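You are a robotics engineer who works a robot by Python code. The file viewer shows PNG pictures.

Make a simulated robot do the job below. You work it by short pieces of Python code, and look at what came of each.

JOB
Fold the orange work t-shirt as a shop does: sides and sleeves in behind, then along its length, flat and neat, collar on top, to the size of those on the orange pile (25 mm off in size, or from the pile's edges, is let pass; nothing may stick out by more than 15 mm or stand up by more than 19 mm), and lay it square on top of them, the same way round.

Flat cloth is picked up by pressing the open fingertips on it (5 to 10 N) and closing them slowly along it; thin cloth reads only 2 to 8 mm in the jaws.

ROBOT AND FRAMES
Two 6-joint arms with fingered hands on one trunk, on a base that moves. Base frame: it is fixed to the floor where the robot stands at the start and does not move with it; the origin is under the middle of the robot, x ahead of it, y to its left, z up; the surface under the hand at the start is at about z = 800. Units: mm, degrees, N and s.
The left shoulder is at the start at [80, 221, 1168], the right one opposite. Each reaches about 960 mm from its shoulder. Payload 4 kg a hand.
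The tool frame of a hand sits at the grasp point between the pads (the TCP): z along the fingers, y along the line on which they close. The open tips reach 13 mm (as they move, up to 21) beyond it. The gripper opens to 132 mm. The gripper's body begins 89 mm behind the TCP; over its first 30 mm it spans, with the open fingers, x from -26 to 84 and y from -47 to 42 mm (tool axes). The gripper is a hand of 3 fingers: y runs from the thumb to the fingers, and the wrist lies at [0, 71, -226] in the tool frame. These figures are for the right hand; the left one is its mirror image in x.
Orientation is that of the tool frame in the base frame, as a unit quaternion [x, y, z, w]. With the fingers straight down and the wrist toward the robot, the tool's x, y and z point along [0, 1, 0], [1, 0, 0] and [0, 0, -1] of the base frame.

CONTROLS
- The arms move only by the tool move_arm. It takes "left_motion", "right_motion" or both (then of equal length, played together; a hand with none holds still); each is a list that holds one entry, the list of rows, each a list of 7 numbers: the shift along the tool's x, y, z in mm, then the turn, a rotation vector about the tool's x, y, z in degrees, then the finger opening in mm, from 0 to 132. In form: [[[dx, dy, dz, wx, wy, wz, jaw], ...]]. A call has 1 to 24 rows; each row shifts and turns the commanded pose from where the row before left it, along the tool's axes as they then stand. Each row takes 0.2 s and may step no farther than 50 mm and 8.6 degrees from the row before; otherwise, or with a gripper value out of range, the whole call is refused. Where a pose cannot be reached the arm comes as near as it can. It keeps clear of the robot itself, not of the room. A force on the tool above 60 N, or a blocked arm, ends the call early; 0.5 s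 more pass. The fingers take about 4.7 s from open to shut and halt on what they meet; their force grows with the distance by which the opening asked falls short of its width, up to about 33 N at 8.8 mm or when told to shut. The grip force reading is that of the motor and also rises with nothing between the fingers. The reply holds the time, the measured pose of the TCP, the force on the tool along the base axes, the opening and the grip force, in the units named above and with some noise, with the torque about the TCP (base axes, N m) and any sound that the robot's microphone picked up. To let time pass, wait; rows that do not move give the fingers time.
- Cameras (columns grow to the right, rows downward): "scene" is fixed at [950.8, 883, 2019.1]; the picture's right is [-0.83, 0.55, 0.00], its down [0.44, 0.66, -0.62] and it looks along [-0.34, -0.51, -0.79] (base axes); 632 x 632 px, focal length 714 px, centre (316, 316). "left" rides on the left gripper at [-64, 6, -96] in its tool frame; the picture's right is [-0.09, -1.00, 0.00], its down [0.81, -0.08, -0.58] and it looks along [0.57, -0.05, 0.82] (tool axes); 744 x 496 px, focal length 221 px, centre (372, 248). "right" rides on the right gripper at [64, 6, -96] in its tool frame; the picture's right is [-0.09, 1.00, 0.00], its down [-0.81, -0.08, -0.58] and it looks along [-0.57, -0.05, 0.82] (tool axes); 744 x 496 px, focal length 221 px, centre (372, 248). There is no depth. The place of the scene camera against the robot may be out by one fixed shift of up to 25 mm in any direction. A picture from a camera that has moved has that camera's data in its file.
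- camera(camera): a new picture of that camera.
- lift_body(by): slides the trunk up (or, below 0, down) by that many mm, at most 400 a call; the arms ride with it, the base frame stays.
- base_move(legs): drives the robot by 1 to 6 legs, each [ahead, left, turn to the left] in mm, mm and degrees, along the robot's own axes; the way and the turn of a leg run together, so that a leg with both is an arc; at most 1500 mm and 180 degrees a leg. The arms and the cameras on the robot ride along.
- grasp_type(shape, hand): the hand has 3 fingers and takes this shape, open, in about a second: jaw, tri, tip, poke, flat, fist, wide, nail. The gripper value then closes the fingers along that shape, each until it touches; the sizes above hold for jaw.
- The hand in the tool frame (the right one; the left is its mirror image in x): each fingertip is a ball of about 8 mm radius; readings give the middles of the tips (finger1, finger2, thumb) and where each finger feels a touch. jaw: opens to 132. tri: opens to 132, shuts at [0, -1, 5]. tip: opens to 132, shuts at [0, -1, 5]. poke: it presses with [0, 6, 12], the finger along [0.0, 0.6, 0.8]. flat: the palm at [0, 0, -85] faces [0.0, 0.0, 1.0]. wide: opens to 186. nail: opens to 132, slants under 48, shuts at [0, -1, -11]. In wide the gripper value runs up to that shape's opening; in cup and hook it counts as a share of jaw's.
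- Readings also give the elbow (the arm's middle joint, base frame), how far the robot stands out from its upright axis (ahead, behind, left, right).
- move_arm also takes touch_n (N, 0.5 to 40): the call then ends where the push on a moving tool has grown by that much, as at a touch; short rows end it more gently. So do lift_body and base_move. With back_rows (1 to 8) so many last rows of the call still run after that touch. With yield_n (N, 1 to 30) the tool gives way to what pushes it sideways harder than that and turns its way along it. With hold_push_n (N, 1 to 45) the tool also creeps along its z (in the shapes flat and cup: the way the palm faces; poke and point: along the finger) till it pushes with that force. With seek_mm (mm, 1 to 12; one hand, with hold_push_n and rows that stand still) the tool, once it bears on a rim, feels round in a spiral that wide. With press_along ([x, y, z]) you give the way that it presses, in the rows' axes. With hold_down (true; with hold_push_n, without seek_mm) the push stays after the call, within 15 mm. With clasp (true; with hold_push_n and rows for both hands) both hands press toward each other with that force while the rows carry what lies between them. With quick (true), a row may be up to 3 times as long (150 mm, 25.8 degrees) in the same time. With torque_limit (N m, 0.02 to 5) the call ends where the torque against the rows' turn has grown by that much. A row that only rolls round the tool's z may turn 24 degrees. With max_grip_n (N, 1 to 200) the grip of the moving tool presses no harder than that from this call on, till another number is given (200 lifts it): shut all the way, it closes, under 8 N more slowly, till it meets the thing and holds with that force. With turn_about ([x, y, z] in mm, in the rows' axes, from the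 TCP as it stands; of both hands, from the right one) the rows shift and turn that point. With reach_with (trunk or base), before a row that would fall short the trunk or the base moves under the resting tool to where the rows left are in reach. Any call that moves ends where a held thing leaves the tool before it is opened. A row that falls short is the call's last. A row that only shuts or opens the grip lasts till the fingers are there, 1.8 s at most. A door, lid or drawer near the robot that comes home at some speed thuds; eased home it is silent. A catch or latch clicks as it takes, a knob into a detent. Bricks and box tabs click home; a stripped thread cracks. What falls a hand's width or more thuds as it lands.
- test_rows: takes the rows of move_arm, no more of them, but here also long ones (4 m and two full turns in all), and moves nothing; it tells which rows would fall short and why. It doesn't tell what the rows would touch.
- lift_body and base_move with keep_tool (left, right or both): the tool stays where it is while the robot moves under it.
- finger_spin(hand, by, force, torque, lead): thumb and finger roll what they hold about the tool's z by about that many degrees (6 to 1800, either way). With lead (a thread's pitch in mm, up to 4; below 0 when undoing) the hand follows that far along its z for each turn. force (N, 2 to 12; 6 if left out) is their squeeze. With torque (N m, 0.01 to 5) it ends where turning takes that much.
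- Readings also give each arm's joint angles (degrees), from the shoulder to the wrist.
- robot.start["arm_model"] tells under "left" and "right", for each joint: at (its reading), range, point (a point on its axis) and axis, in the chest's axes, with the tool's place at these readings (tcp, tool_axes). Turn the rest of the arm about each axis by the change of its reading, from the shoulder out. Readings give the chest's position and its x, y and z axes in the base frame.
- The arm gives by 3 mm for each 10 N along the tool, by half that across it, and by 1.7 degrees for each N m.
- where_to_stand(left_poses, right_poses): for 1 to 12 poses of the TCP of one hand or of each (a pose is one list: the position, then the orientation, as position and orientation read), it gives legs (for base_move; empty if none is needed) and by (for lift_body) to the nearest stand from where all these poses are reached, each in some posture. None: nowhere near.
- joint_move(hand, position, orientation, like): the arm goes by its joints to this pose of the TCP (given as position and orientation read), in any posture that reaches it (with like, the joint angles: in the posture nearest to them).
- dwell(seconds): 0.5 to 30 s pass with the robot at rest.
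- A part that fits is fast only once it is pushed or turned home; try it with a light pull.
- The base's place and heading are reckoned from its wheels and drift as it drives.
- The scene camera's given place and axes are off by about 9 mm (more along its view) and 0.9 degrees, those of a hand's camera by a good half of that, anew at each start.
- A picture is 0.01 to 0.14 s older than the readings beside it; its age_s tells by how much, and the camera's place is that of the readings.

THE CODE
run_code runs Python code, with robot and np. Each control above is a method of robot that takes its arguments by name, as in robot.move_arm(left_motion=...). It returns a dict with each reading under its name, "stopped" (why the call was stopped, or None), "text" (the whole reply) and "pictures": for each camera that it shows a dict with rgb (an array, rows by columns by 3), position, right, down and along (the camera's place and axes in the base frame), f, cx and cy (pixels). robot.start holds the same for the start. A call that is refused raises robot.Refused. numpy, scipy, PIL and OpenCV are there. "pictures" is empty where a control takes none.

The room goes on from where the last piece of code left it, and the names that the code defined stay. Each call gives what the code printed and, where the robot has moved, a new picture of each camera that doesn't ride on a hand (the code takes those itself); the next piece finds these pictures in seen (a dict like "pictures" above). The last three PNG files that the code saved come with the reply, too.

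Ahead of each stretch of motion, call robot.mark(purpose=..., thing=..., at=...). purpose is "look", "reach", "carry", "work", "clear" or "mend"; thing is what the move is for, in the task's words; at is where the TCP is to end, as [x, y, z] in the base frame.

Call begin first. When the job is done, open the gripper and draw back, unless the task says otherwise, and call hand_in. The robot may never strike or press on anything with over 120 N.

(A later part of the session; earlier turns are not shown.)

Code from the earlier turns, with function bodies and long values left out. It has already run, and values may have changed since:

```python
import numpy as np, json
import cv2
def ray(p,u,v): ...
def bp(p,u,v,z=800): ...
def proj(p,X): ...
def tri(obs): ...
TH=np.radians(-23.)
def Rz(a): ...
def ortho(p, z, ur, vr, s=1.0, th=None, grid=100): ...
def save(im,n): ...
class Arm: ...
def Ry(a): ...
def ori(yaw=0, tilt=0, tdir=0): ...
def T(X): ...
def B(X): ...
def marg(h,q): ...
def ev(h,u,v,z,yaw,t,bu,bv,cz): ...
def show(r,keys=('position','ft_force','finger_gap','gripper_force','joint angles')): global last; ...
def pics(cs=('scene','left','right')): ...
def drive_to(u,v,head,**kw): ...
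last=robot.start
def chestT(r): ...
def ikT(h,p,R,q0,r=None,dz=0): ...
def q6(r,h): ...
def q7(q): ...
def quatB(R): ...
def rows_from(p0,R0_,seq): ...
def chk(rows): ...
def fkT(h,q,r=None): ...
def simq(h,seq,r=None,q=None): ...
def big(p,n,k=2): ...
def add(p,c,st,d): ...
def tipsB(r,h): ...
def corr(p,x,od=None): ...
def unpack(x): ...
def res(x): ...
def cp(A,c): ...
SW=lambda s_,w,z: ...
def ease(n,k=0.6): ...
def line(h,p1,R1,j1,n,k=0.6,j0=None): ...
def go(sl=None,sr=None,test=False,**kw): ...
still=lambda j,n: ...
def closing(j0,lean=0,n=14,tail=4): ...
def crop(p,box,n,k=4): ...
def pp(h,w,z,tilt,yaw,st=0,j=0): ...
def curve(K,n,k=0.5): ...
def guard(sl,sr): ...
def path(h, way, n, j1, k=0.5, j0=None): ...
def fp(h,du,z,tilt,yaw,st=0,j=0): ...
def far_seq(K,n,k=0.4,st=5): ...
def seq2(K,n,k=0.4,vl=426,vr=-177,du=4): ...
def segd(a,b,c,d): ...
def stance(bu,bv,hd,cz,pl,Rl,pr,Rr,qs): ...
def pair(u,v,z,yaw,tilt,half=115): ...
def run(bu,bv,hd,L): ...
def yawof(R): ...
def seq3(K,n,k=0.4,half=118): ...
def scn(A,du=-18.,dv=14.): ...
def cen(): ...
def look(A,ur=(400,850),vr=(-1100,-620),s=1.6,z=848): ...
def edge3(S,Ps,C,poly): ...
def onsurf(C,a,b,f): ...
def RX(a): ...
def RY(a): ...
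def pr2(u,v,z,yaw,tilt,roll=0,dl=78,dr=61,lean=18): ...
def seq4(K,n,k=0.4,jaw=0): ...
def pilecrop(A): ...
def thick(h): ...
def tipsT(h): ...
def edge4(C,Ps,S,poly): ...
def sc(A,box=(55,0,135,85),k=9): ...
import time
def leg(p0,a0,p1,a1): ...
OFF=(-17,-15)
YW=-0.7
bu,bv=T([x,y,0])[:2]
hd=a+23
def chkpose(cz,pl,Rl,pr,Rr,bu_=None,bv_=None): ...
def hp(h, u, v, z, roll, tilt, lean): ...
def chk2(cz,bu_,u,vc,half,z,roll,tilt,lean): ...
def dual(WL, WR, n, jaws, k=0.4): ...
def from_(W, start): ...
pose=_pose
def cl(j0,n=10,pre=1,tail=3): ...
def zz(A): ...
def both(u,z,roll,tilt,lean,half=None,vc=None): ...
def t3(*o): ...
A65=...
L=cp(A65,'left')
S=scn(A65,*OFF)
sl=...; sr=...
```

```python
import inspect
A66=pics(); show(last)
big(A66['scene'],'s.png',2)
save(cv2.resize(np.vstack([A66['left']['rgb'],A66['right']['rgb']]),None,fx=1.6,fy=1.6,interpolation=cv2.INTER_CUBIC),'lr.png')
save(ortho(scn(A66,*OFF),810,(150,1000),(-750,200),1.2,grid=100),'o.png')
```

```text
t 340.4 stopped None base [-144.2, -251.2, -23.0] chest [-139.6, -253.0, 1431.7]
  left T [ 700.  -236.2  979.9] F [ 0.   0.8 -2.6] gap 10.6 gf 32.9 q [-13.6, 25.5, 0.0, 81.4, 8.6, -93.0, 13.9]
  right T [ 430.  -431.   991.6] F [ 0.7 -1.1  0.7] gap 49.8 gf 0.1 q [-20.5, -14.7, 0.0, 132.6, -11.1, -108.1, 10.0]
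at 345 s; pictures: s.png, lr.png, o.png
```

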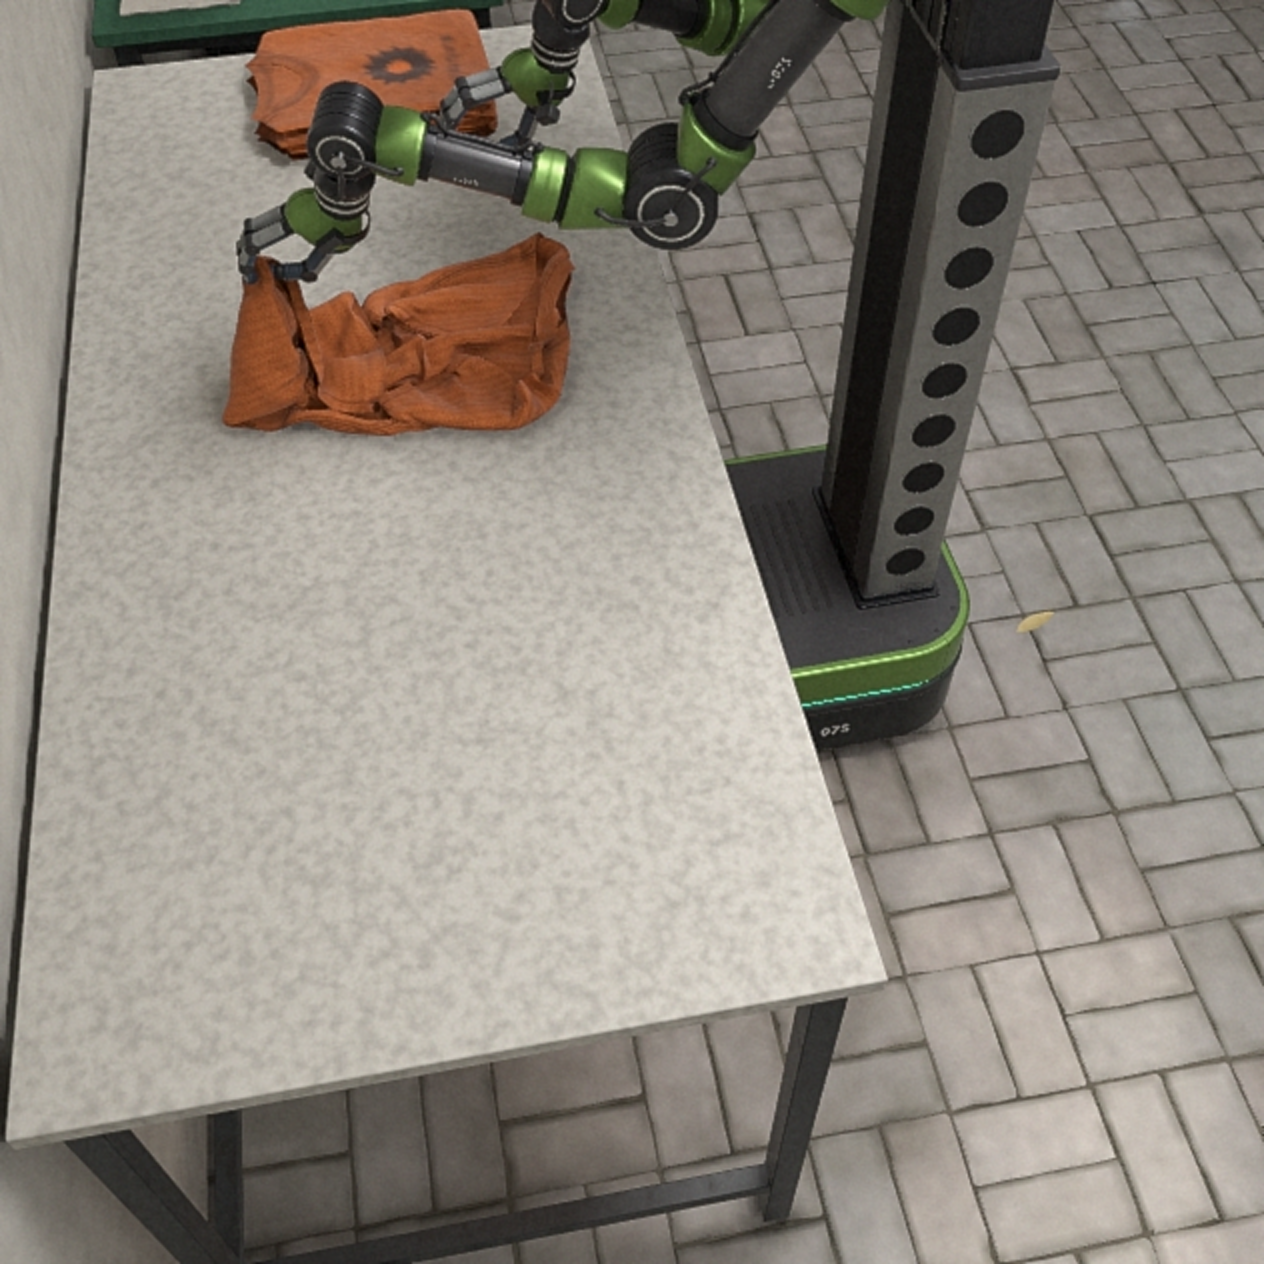

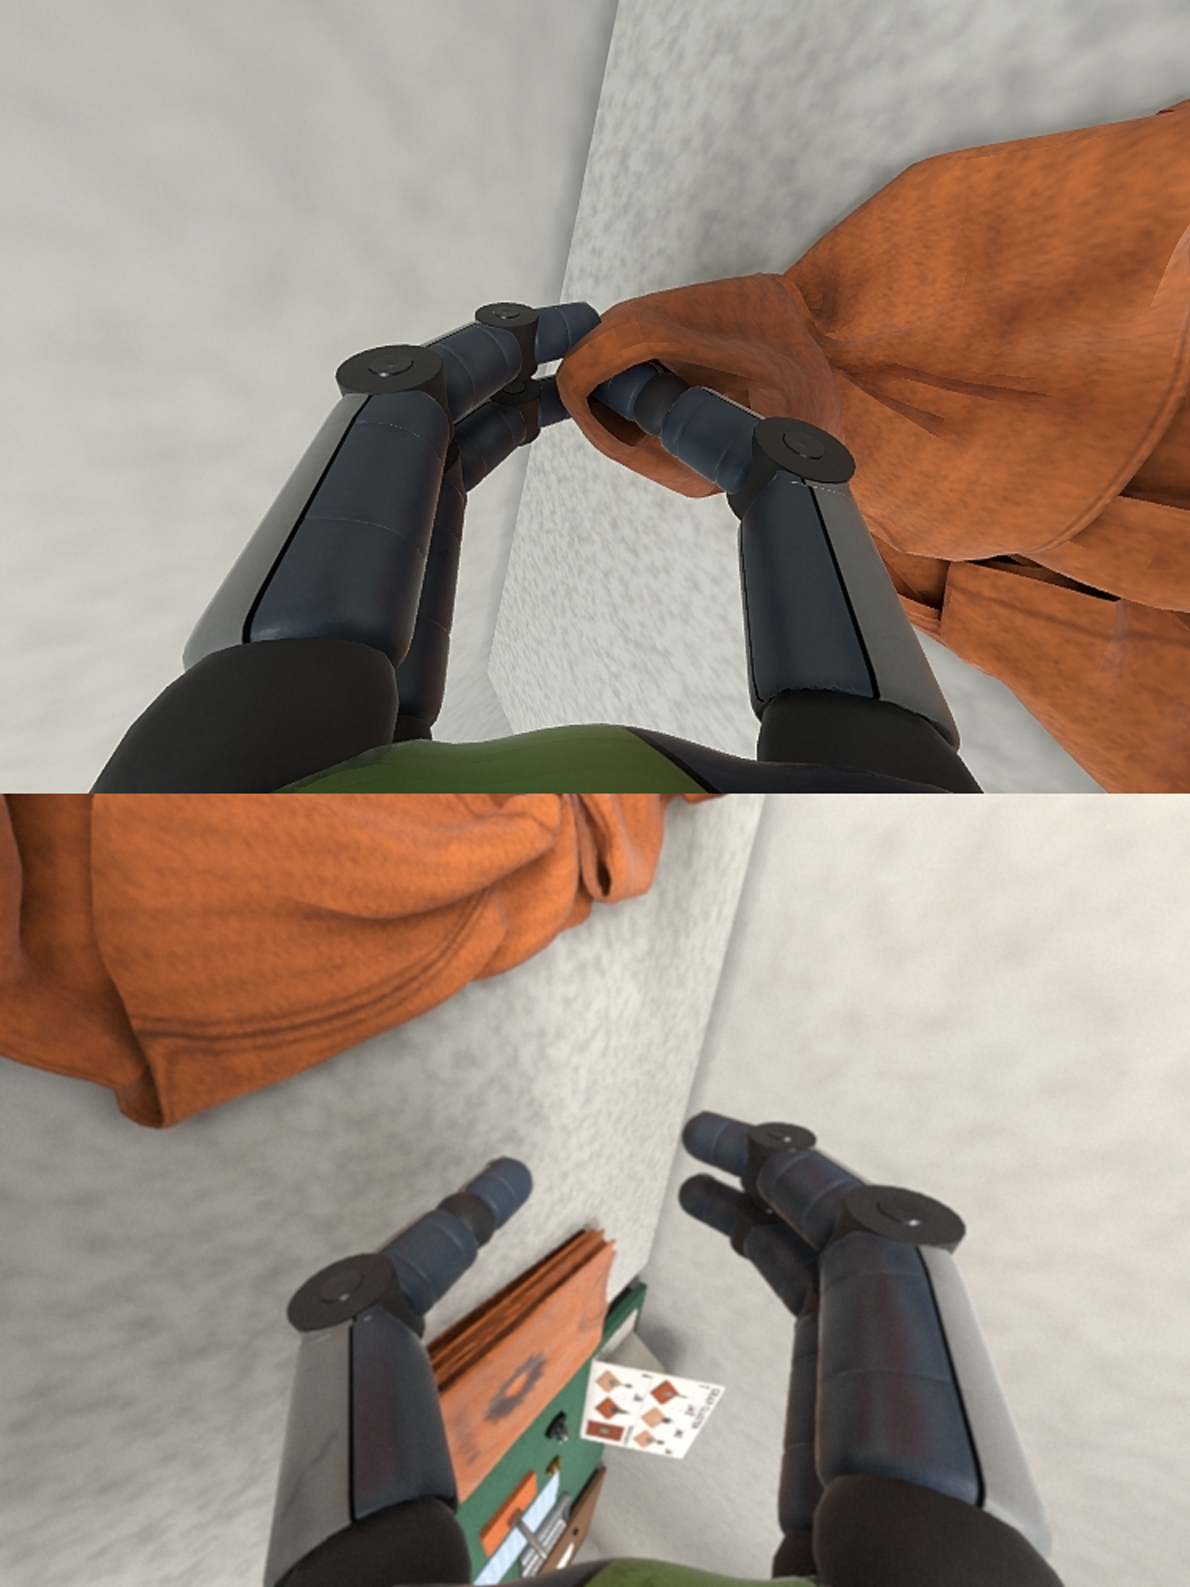

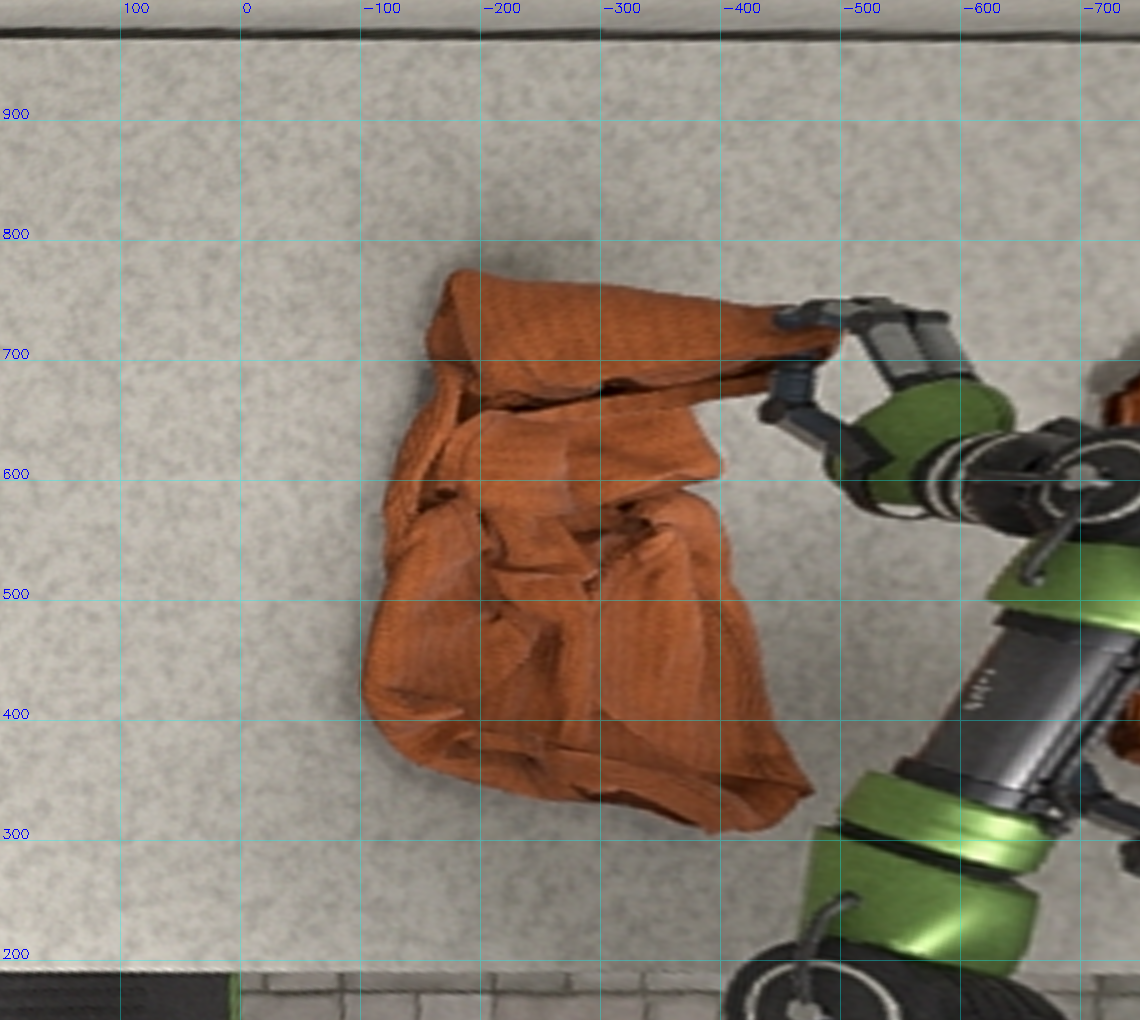

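```python
crop(A66['scene'],(95,100,305,235),'c.png',7)
crop(A66['left'],(330,40,744,496),'l.png',3)
crop(A66['right'],(0,0,450,230),'r.png',3)
print(last['text'][:1800])
```

```text
time: 340.4
left_position: [552.1, -490.9, 979.9]
left_orientation: [0.734, 0.515, 0.156, 0.414]
left_ft_force: [0.3, 0.7, -2.6]
left_wrist_torque: [-0.19, -0.17, 0.0]
left_finger_gap: 10.6
left_gripper_force: 32.9
left_shape: jaw
left_fingertips: [[-11.9, 9.0, 3.0], [11.8, 7.0, 2.6], [0.1, -3.5, -2.2]]
left_joint angles: [-13.6, 25.5, 0.0, 81.4, 8.6, -93.0, 13.9]
left_elbow: [174.0, -196.0, 1109.9]
right_position: [227.4, -564.8, 991.6]
right_orientation: [0.708, 0.553, 0.207, 0.387]
right_ft_force: [0.2, -1.3, 0.7]
right_wrist_torque: [0.17, 0.09, 0.2]
right_finger_gap: 49.8
right_gripper_force: 0.1
right_shape: jaw
right_fingertips: [[11.6, 33.1, 5.9], [-12.3, 33.9, 5.4], [0.0, -33.3, 4.3]]
right_joint angles: [-20.5, -14.7, 0.0, 132.6, -11.1, -108.1, 10.0]
right_elbow: [-213.0, -483.0, 1059.0]
trunk travel left (down, up): [-685.0, 155.0]
robot x, y, heading: [-144.2, -251.2, -23.0]
stands out: [750.0, 290.0, 310.0, 310.0]
chest position: [-139.6, -253.0, 1431.7]
chest axes: [[0.9203, -0.3912, -0.0024], [0.3912, 0.9203, 0.0003], [0.0021, -0.0012, 1.0]]
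at 345 s; pictures: c.png, l.png, r.png
```

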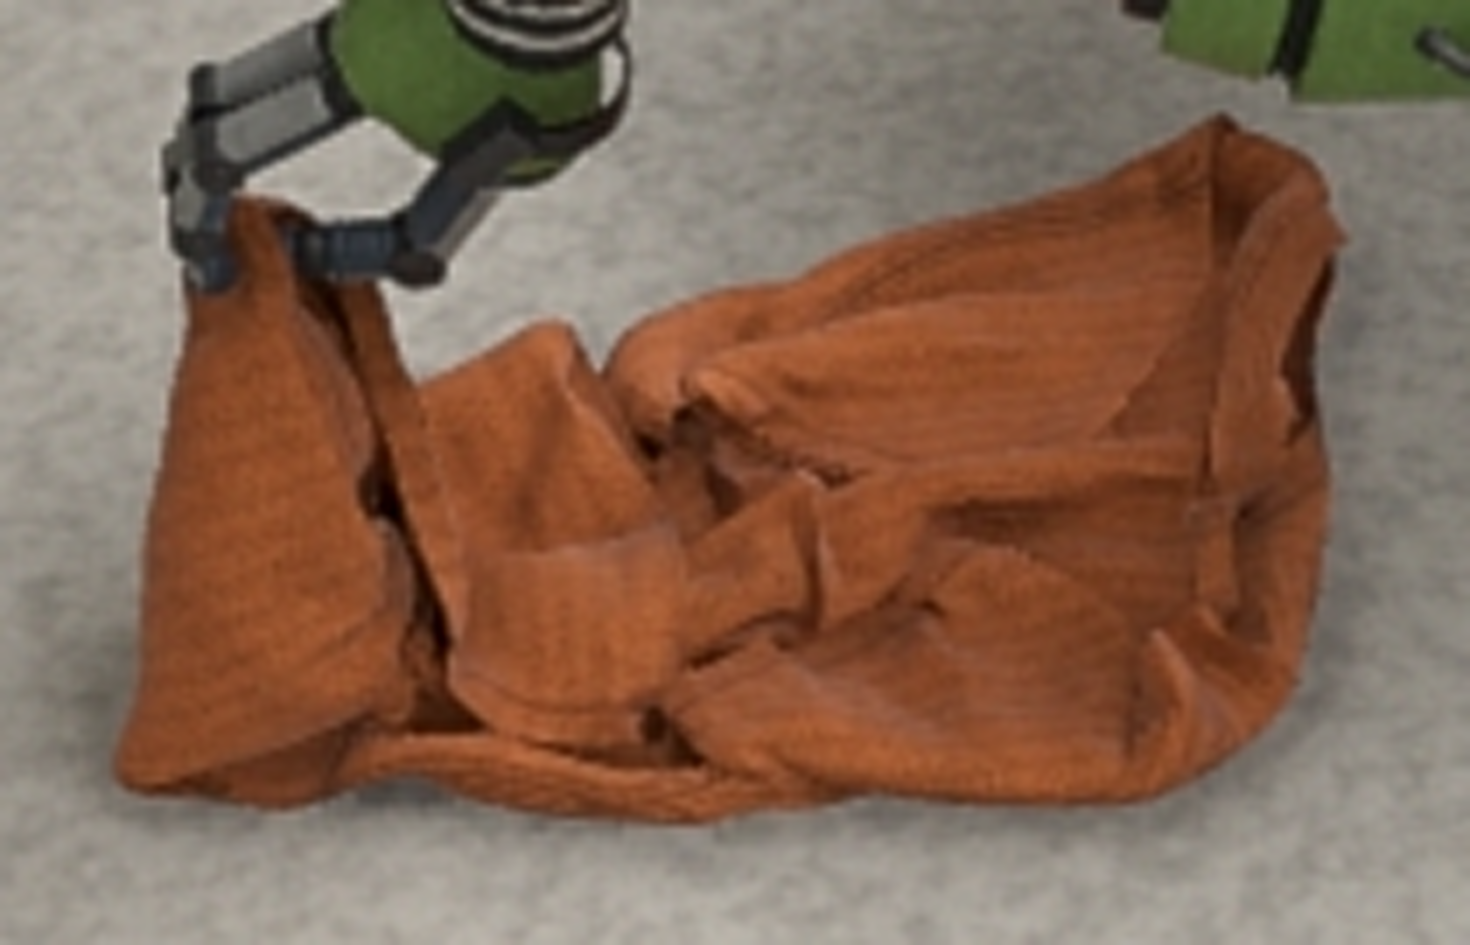

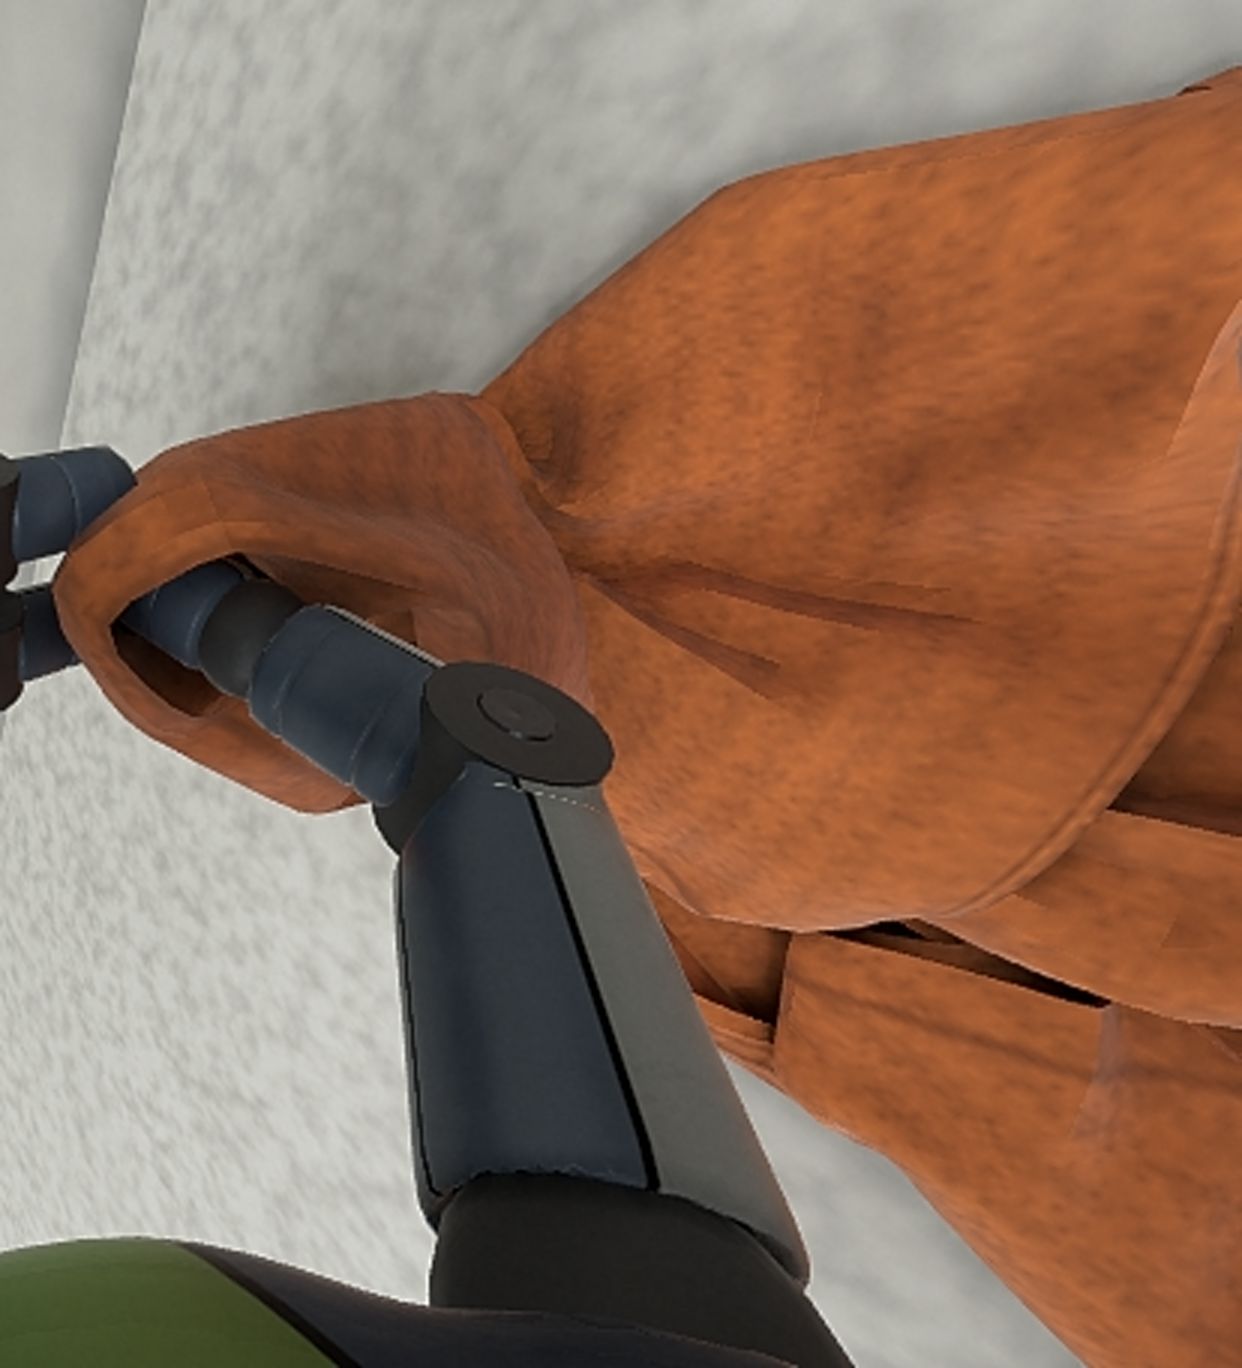

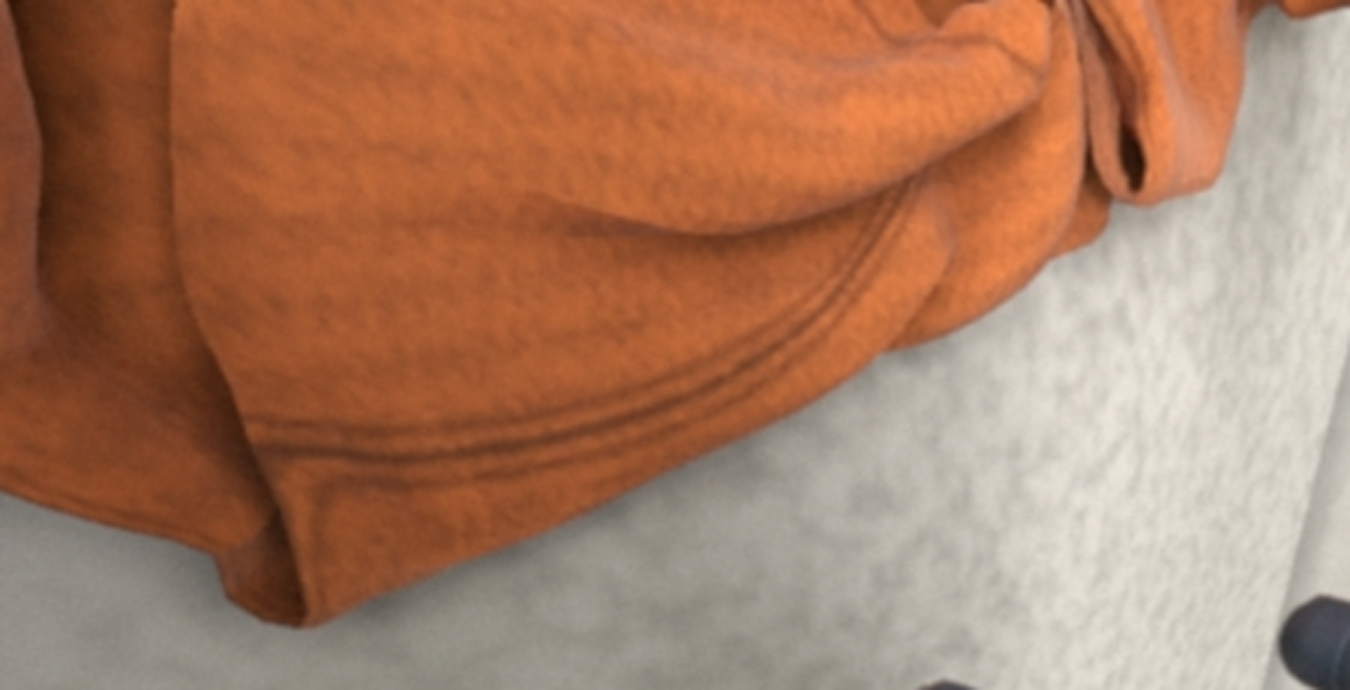

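```python
print(bv,hd,YW,np.degrees(TH))
S=scn(A66,*OFF);L=cp(A66,'left');RC=cp(A66,'right')
for z in(820,835,850,865):
    print(z,[T(bp(S,95+x/7,100+y/7,z)).round(0)[:2] for x,y in[(640,710),(460,680),(670,530),(560,320),(1225,120),(1160,630)]])
print(t3((S,95+560/7,100+322/7),(RC,1180/3,200/3)))
print(t3((S,95+560/7,100+322/7),(L,330+720/3,40+185/3)))
print(t3((S,95+1225/7,100+120/7),(RC,305/3,625/3)))
```

```text
-288.6061406233245 0.3000000000000007 -0.7 -23.0
820 [array([ 592., -169.]), array([ 653., -197.]), array([ 574., -262.]), array([ 605., -389.]), array([ 341., -460.]), array([ 407., -175.])]
835 [array([ 591., -153.]), array([ 651., -180.]), array([ 573., -244.]), array([ 604., -370.]), array([ 343., -440.]), array([ 409., -158.])]
850 [array([ 590., -136.]), array([ 650., -163.]), array([ 572., -227.]), array([ 603., -351.]), array([ 345., -420.]), array([ 410., -141.])]
865 [array([ 589., -120.]), array([ 648., -146.]), array([ 572., -209.]), array([ 602., -331.]), array([ 347., -400.]), array([ 411., -124.])]
(array([ 605.7, -342.2,  862.9]), [array([-1.7, -2.2]), array([-4.9, -4.6])])
(array([ 632.6, -304.6,  900. ]), [array([-14.1,  -3.3]), array([87.8, 29.2])])
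(array([ 345.6, -440.8,  834.9]), [array([-0.9, -0. ]), array([-5.9,  0.7])])
at 345 s; pictures: none, as the robot has not moved
```

```python
for cz in(1432,1380,1330):
  for b_ in(-35,45):
    print(cz,b_,chkpose(cz,*hp('left',830,-240,850,8,42,8),*hp('right',520,-380,960,-10,45,0),bu_=b_),
      chkpose(cz,*hp('left',700,80,980,8,45,0),*hp('right',590,-170,845,-10,40,0),bu_=b_))
```

```text
1432 -35 [(-59, [-11.0, 55.0, 12.0, 12.0, -59.0, 6.0]), (3, [-21.0, 4.0, 110.0, -9.0, -112.0, 11.0])] [(13, [16.0, 32.0, 73.0, 7.0, -102.0, -9.0]), (29, [-38.0, 34.0, 48.0, -5.0, -86.0, 31.0])]
1432 45 [(3, [-12.0, 53.0, 12.0, 12.0, -62.0, 7.0]), (2, [-26.0, -7.0, 122.0, -9.0, -113.0, 16.0])] [(6, [18.0, 20.0, 92.0, 7.0, -109.0, -11.0]), (20, [-43.0, 21.0, 69.0, -5.0, -95.0, 36.0])]
1380 -35 [(-38, [-11.0, 59.0, 12.0, 12.0, -64.0, 7.0]), (-19, [-21.0, 5.0, 115.0, -9.0, -115.0, 10.0])] [(6, [16.0, 34.0, 78.0, 7.0, -109.0, -9.0]), (19, [-38.0, 32.0, 60.0, -5.0, -96.0, 30.0])]
1380 45 [(36, [-12.0, 45.0, 38.0, 11.0, -79.0, 10.0]), (-25, [-26.0, -7.0, 128.0, -10.0, -115.0, 15.0])] [(-7, [18.0, 22.0, 97.0, 7.0, -115.0, -10.0]), (12, [-43.0, 21.0, 78.0, -5.0, -103.0, 35.0])]
1330 -35 [(-20, [-11.0, 63.0, 12.0, 12.0, -69.0, 7.0]), (-47, [-21.0, 5.0, 120.0, -10.0, -115.0, 9.0])] [(-3, [16.0, 37.0, 82.0, 7.0, -115.0, -8.0]), (10, [-38.0, 32.0, 68.0, -5.0, -105.0, 30.0])]
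1330 45 [(26, [-12.0, 43.0, 50.0, 11.0, -89.0, 12.0]), (-53, [-26.0, -7.0, 133.0, -10.0, -115.0, 14.0])] [(-35, [19.0, 23.0, 100.0, 8.0, -115.0, -9.0]), (4, [-43.0, 22.0, 85.0, -5.0, -111.0, 35.0])]
at 345 s; pictures: none, as the robot has not moved
```

```python
robot.mark(purpose='mend',thing='orange work t-shirt (lay the hem out to refold it)',at=B([815,-245,852]).tolist())
r=robot.base_move(legs=[[80,0,0]]);show(r)
sl,sr=dual([hp('left',815,-245,852,8,42,8)],[hp('right',500,-420,985,-10,50,12)],8,{'left':0,'right':50})
if guard(sl,sr): go(sl,sr)
A67=pics();crop(A67['scene'],(75,100,305,235),'c.png',6)
save(cv2.resize(np.vstack([A67['left']['rgb'],A67['right']['rgb']]),None,fx=1.6,fy=1.6,interpolation=cv2.INTER_CUBIC),'lr.png')
```

```text
t 346.9 stopped None base [-66.1, -283.0, -23.1] chest [-66.5, -284.1, 1432.0]
  left T [ 779.9 -236.5  980. ] F [ 0.4  0.8 -3.1] gap 10.6 gf 32.9 q [-13.5, 25.4, 0.0, 81.4, 8.6, -92.9, 13.9]
  right T [ 509.5 -431.7  991.3] F [ 1.  -1.2  0.1] gap 49.8 gf 0.1 q [-20.5, -14.8, 0.0, 132.5, -11.1, -107.9, 10.1]
t 349.6 stopped None base [-66.1, -283.0, -23.1] chest [-64.5, -285.1, 1432.0]
  left T [ 816.  -244.9  851.1] F [ 0.1  0.8 -1.1] gap 10.6 gf 33.1 q [-12.9, 42.3, 0.0, 34.5, 11.2, -73.2, 9.9]
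  right T [ 501.3 -420.1  984.1] F [ 0.7 -0.9  0.8] gap 49.8 gf 0.1 q [-12.8, -16.9, 0.0, 133.6, 0.4, -105.6, -1.9]
at 350 s; pictures: scene, c.png, lr.png
```

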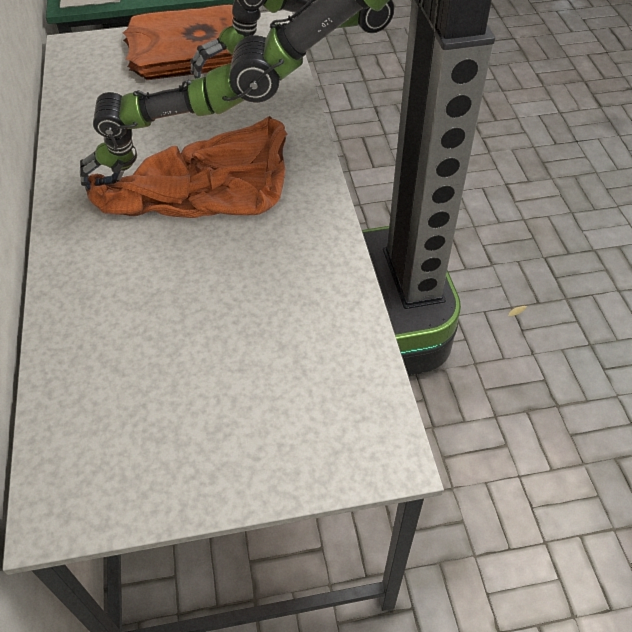

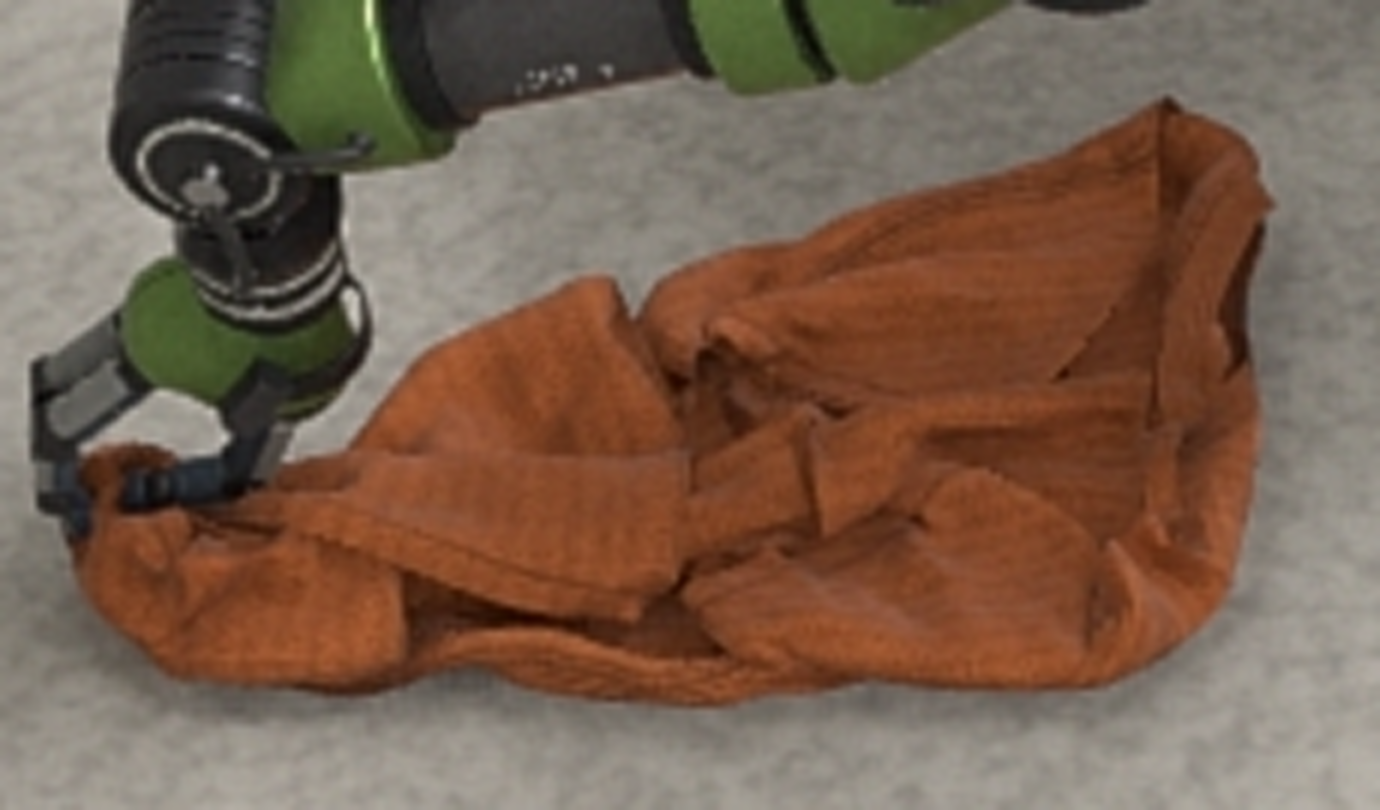

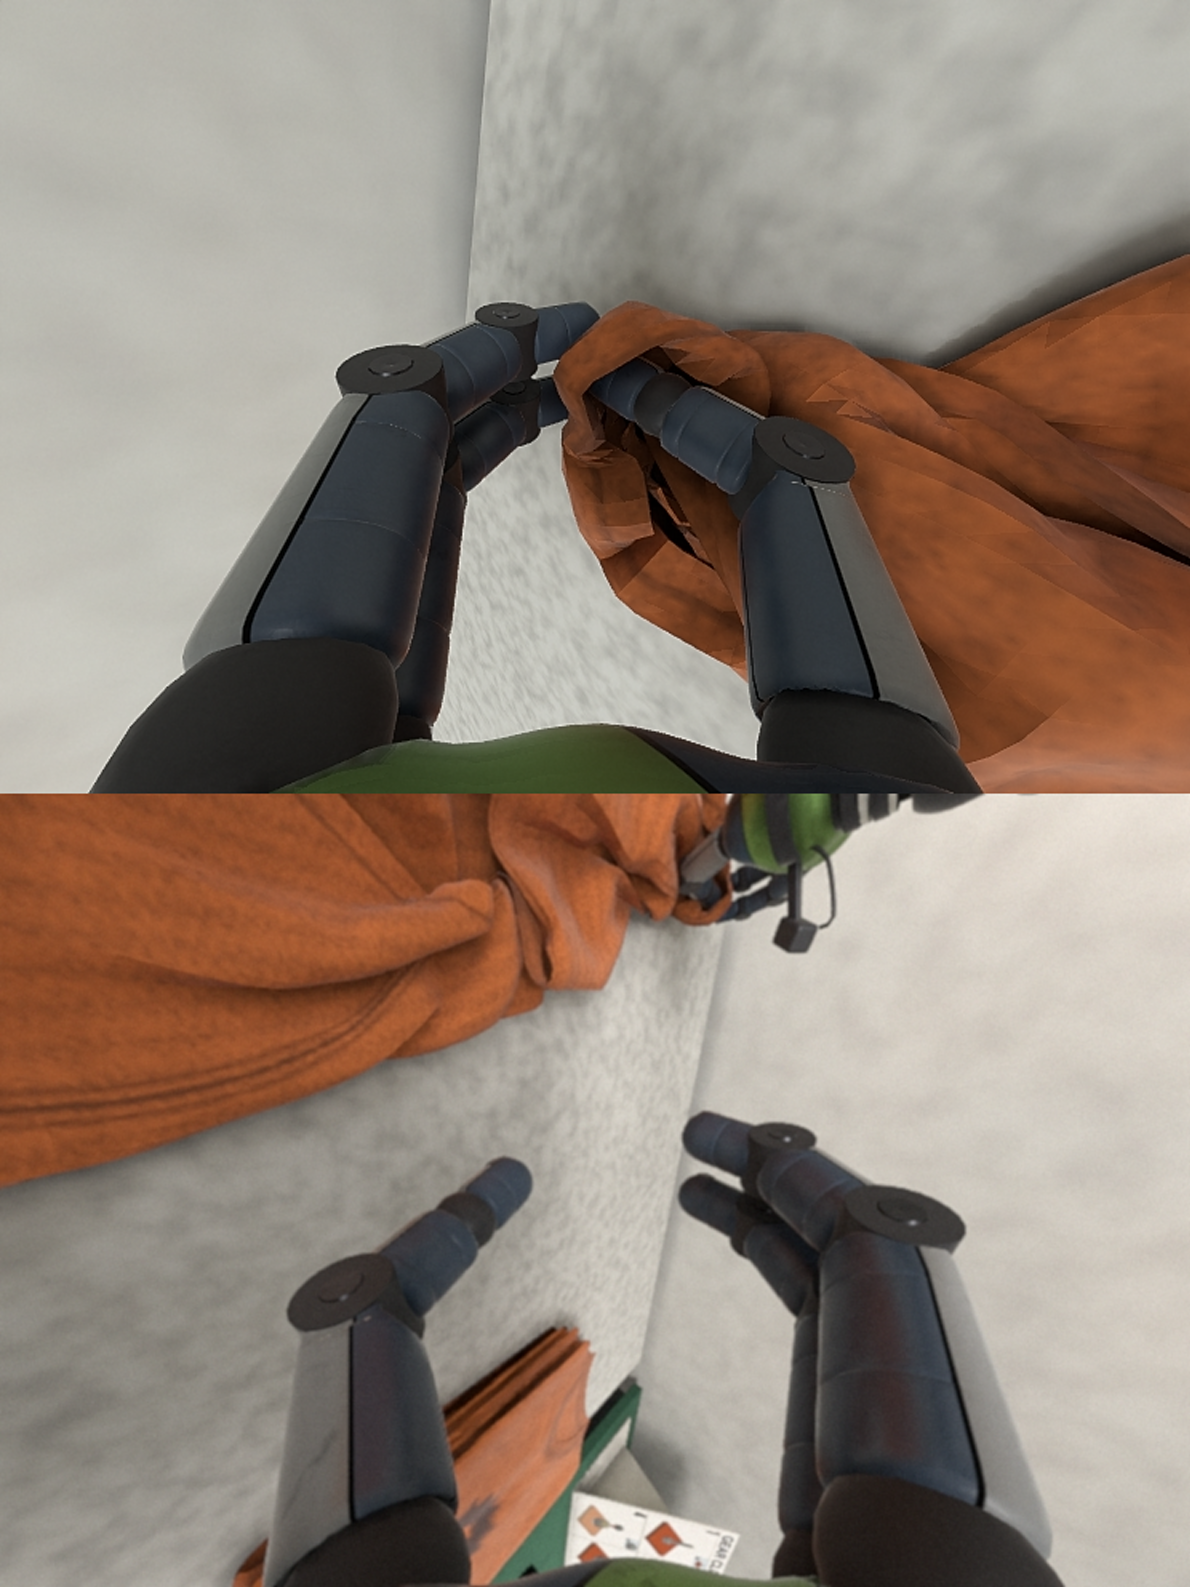

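```python
S=scn(A67,*OFF)
for z in(825,840,855):
    print(z,[T(bp(S,75+x/6,100+y/6,z)).round(0)[:2] for x,y in[(640,612),(680,580),(690,460),(610,280),(400,570)]])
robot.mark(purpose='mend',thing='orange work t-shirt (take the hem by its right corner)',at=B([535,-235,925]).tolist())
WL=[hp('left',812,-243,868,8,42,8),hp('left',790,-215,935,8,44,8),hp('left',730,-20,990,8,48,8)]
WR=[hp('right',502,-415,982,-10,50,13),hp('right',510,-370,970,-8,49,15),hp('right',535,-235,925,0,45,18)]
sl,sr=dual(WL,WR,16,{'left':[0,22,42,60],'right':[50,50,50,56]})
# let the fingers part before the hand leaves
p0=pose(last,'left');q0=pose(last,'right')
sl=[(p0[0],p0[1],j) for j in(8,16,22)]+[(p,R,max(j,22+2.5*i if i<10 else 45)) for i,(p,R,j) in enumerate(sl)]
sr=[(q0[0],q0[1],50)]*3+sr
if guard(sl,sr): go(sl,sr)
A68=pics();crop(A68['scene'],(75,100,305,235),'c.png',6)
save(cv2.resize(np.vstack([A68['left']['rgb'],A68['right']['rgb']]),None,fx=1.6,fy=1.6,interpolation=cv2.INTER_CUBIC),'lr.png')
```

```text
825 [array([ 603., -164.]), array([ 586., -180.]), array([ 576., -253.]), array([ 601., -378.]), array([ 698., -209.])]
840 [array([ 602., -147.]), array([ 585., -163.]), array([ 575., -235.]), array([ 600., -359.]), array([ 696., -191.])]
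855 [array([ 601., -131.]), array([ 584., -146.]), array([ 574., -217.]), array([ 598., -339.]), array([ 694., -174.])]
t 355.4 stopped None base [-66.1, -283.0, -23.1] chest [-64.3, -283.8, 1432.0]
  left T [729.3 -19.4 989.5] F [ 0.   0.2 -1.8] gap 59.5 gf 0.1 q [10.6, 19.4, 0.0, 94.0, 13.3, -107.8, -6.4]
  right T [ 533.9 -234.9  925.7] F [-0.1 -0.9  0.6] gap 54.9 gf 0.0 q [-34.2, -1.6, 0.0, 110.1, 9.2, -97.5, 24.5]
at 355 s; pictures: scene, c.png, lr.png
```

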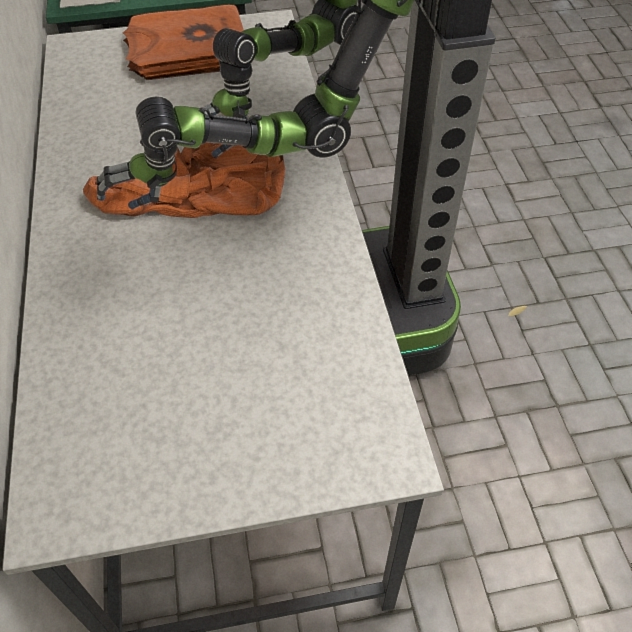

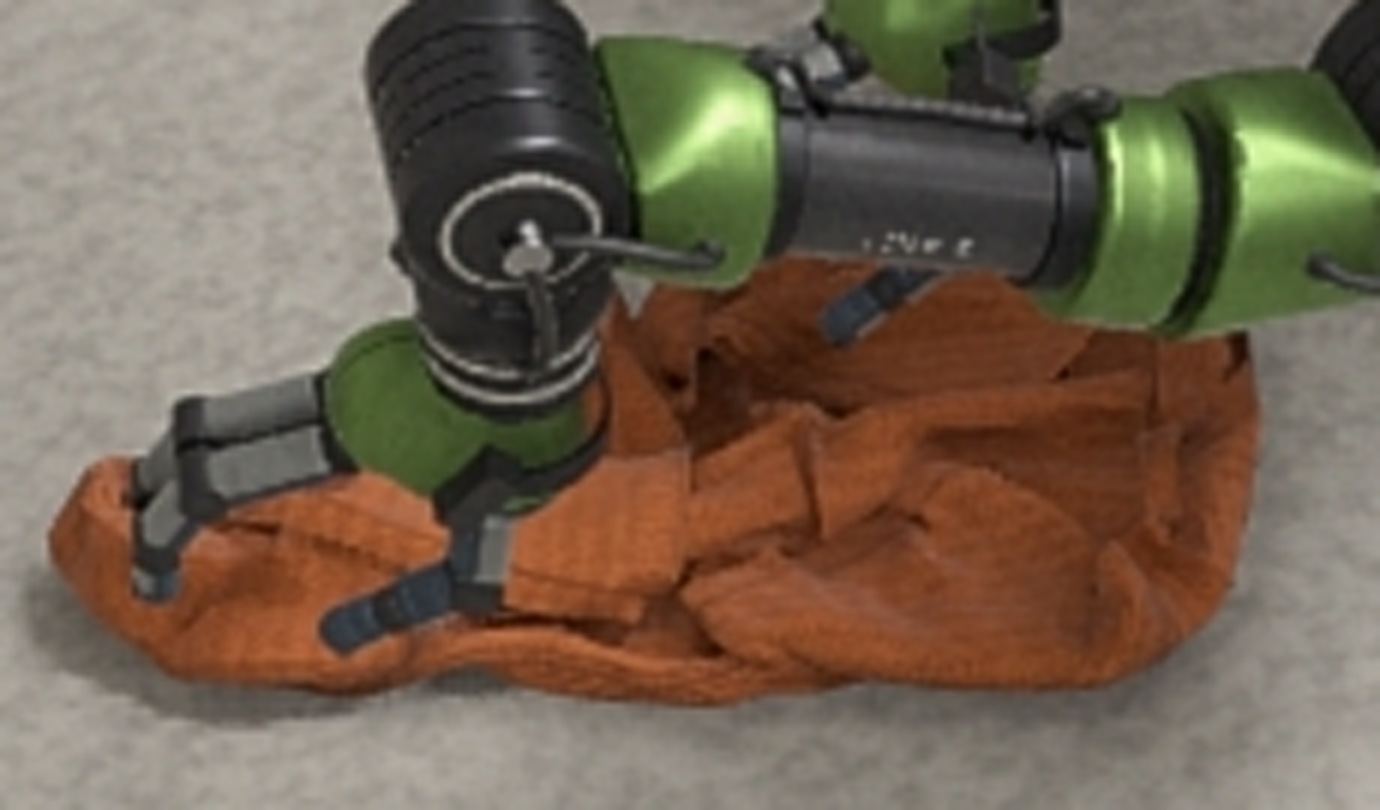

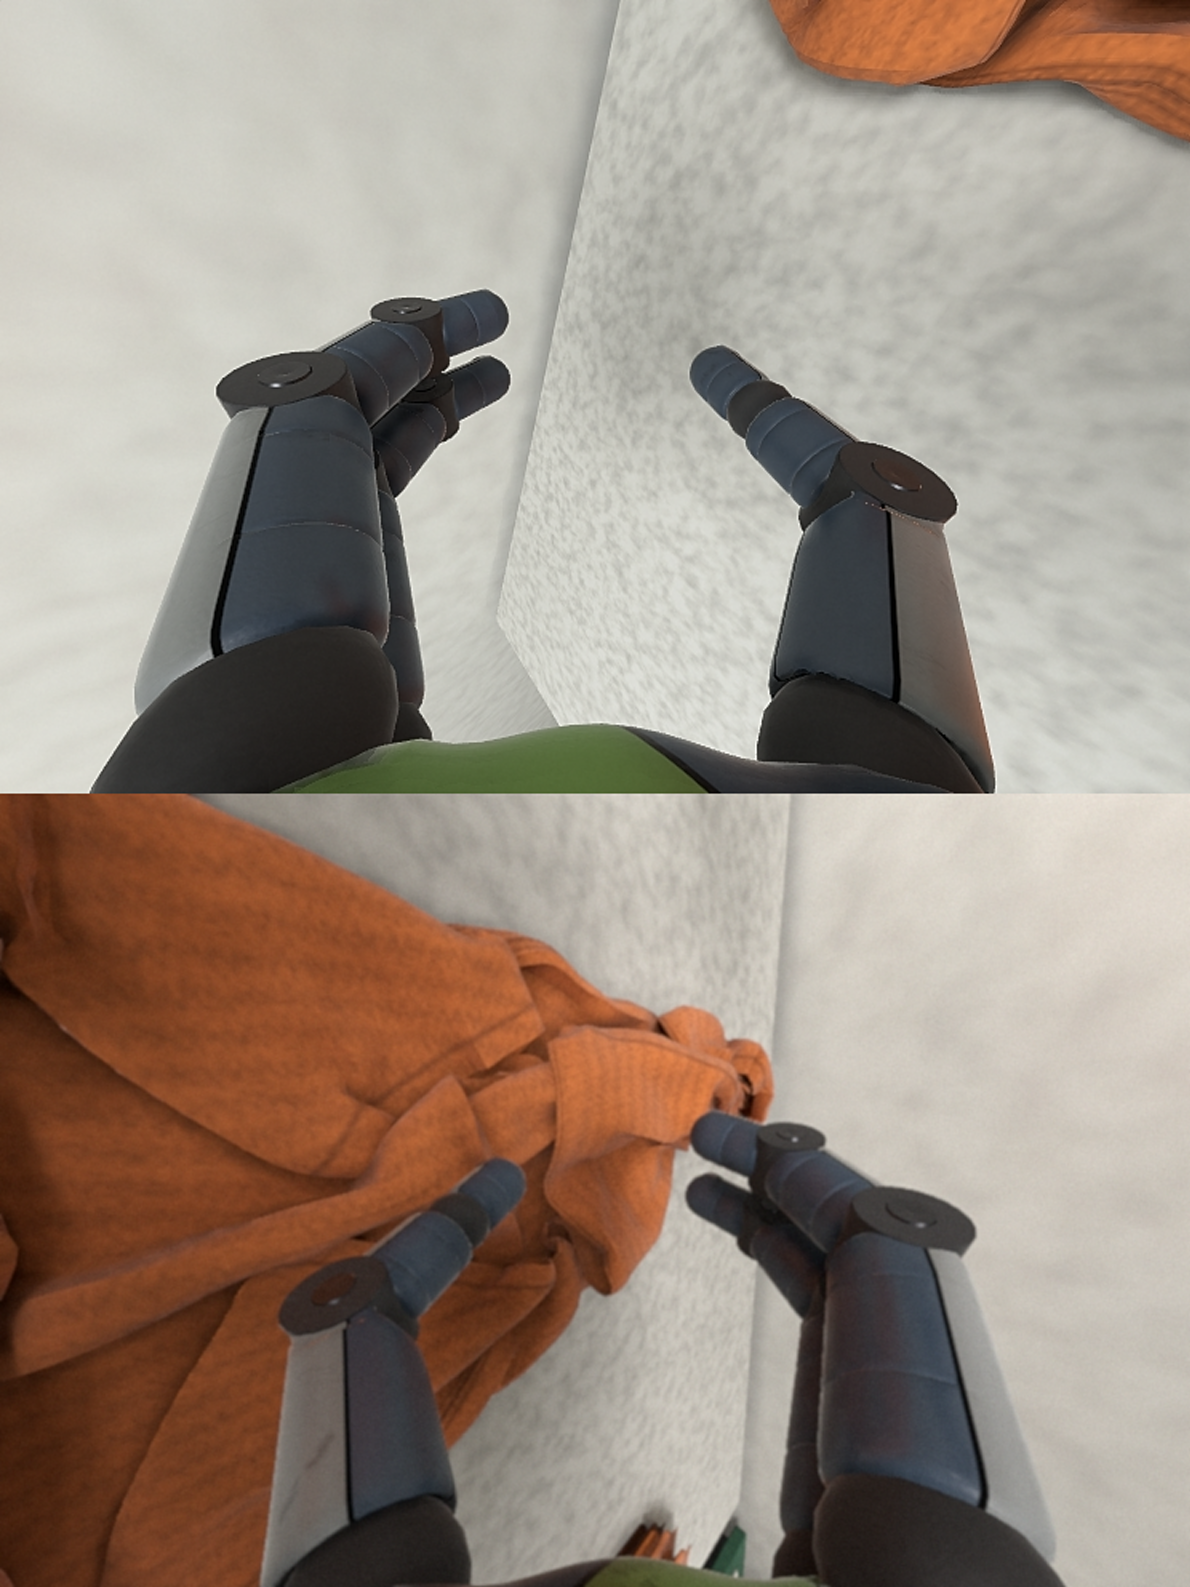

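```python
crop(A68['right'],(260,90,500,330),'r.png',6)
S=scn(A68,*OFF);RC=cp(A68,'right')
print(t3((S,75+680/6,100+582/6),(RC,548/1.6,(1045-793.6)/1.6)))
print(t3((S,75+690/6,100+455/6),(RC,557/1.6,(1140-793.6)/1.6)))
print(t3((S,75+640/6,100+612/6),(RC,567/1.6,(1026-793.6)/1.6)))
print(t3((S,75+812/6,100+415/6),(RC,455/1.6,(1076-793.6)/1.6)))
print(tipsT('right'))
```

```text
(array([ 588.4, -180.4,  826.6]), [array([-1.2, -0.8]), array([-3.6, -1.4])])
(array([ 575.3, -232.9,  845.8]), [array([-0.4, -0.4]), array([-1.4, -0.6])])
(array([ 606.1, -169.2,  823.8]), [array([-1.2, -0.9]), array([-3.6, -1.6])])
(array([ 516.9, -199.2,  881.7]), [array([2.4, 0.8]), array([11.2,  2.4])])
[array([ 559.9, -222.3,  949.2]), array([ 564.7, -244.6,  944.8]), array([ 511.7, -233.4,  897.6])]
at 355 s; pictures: r.png
```

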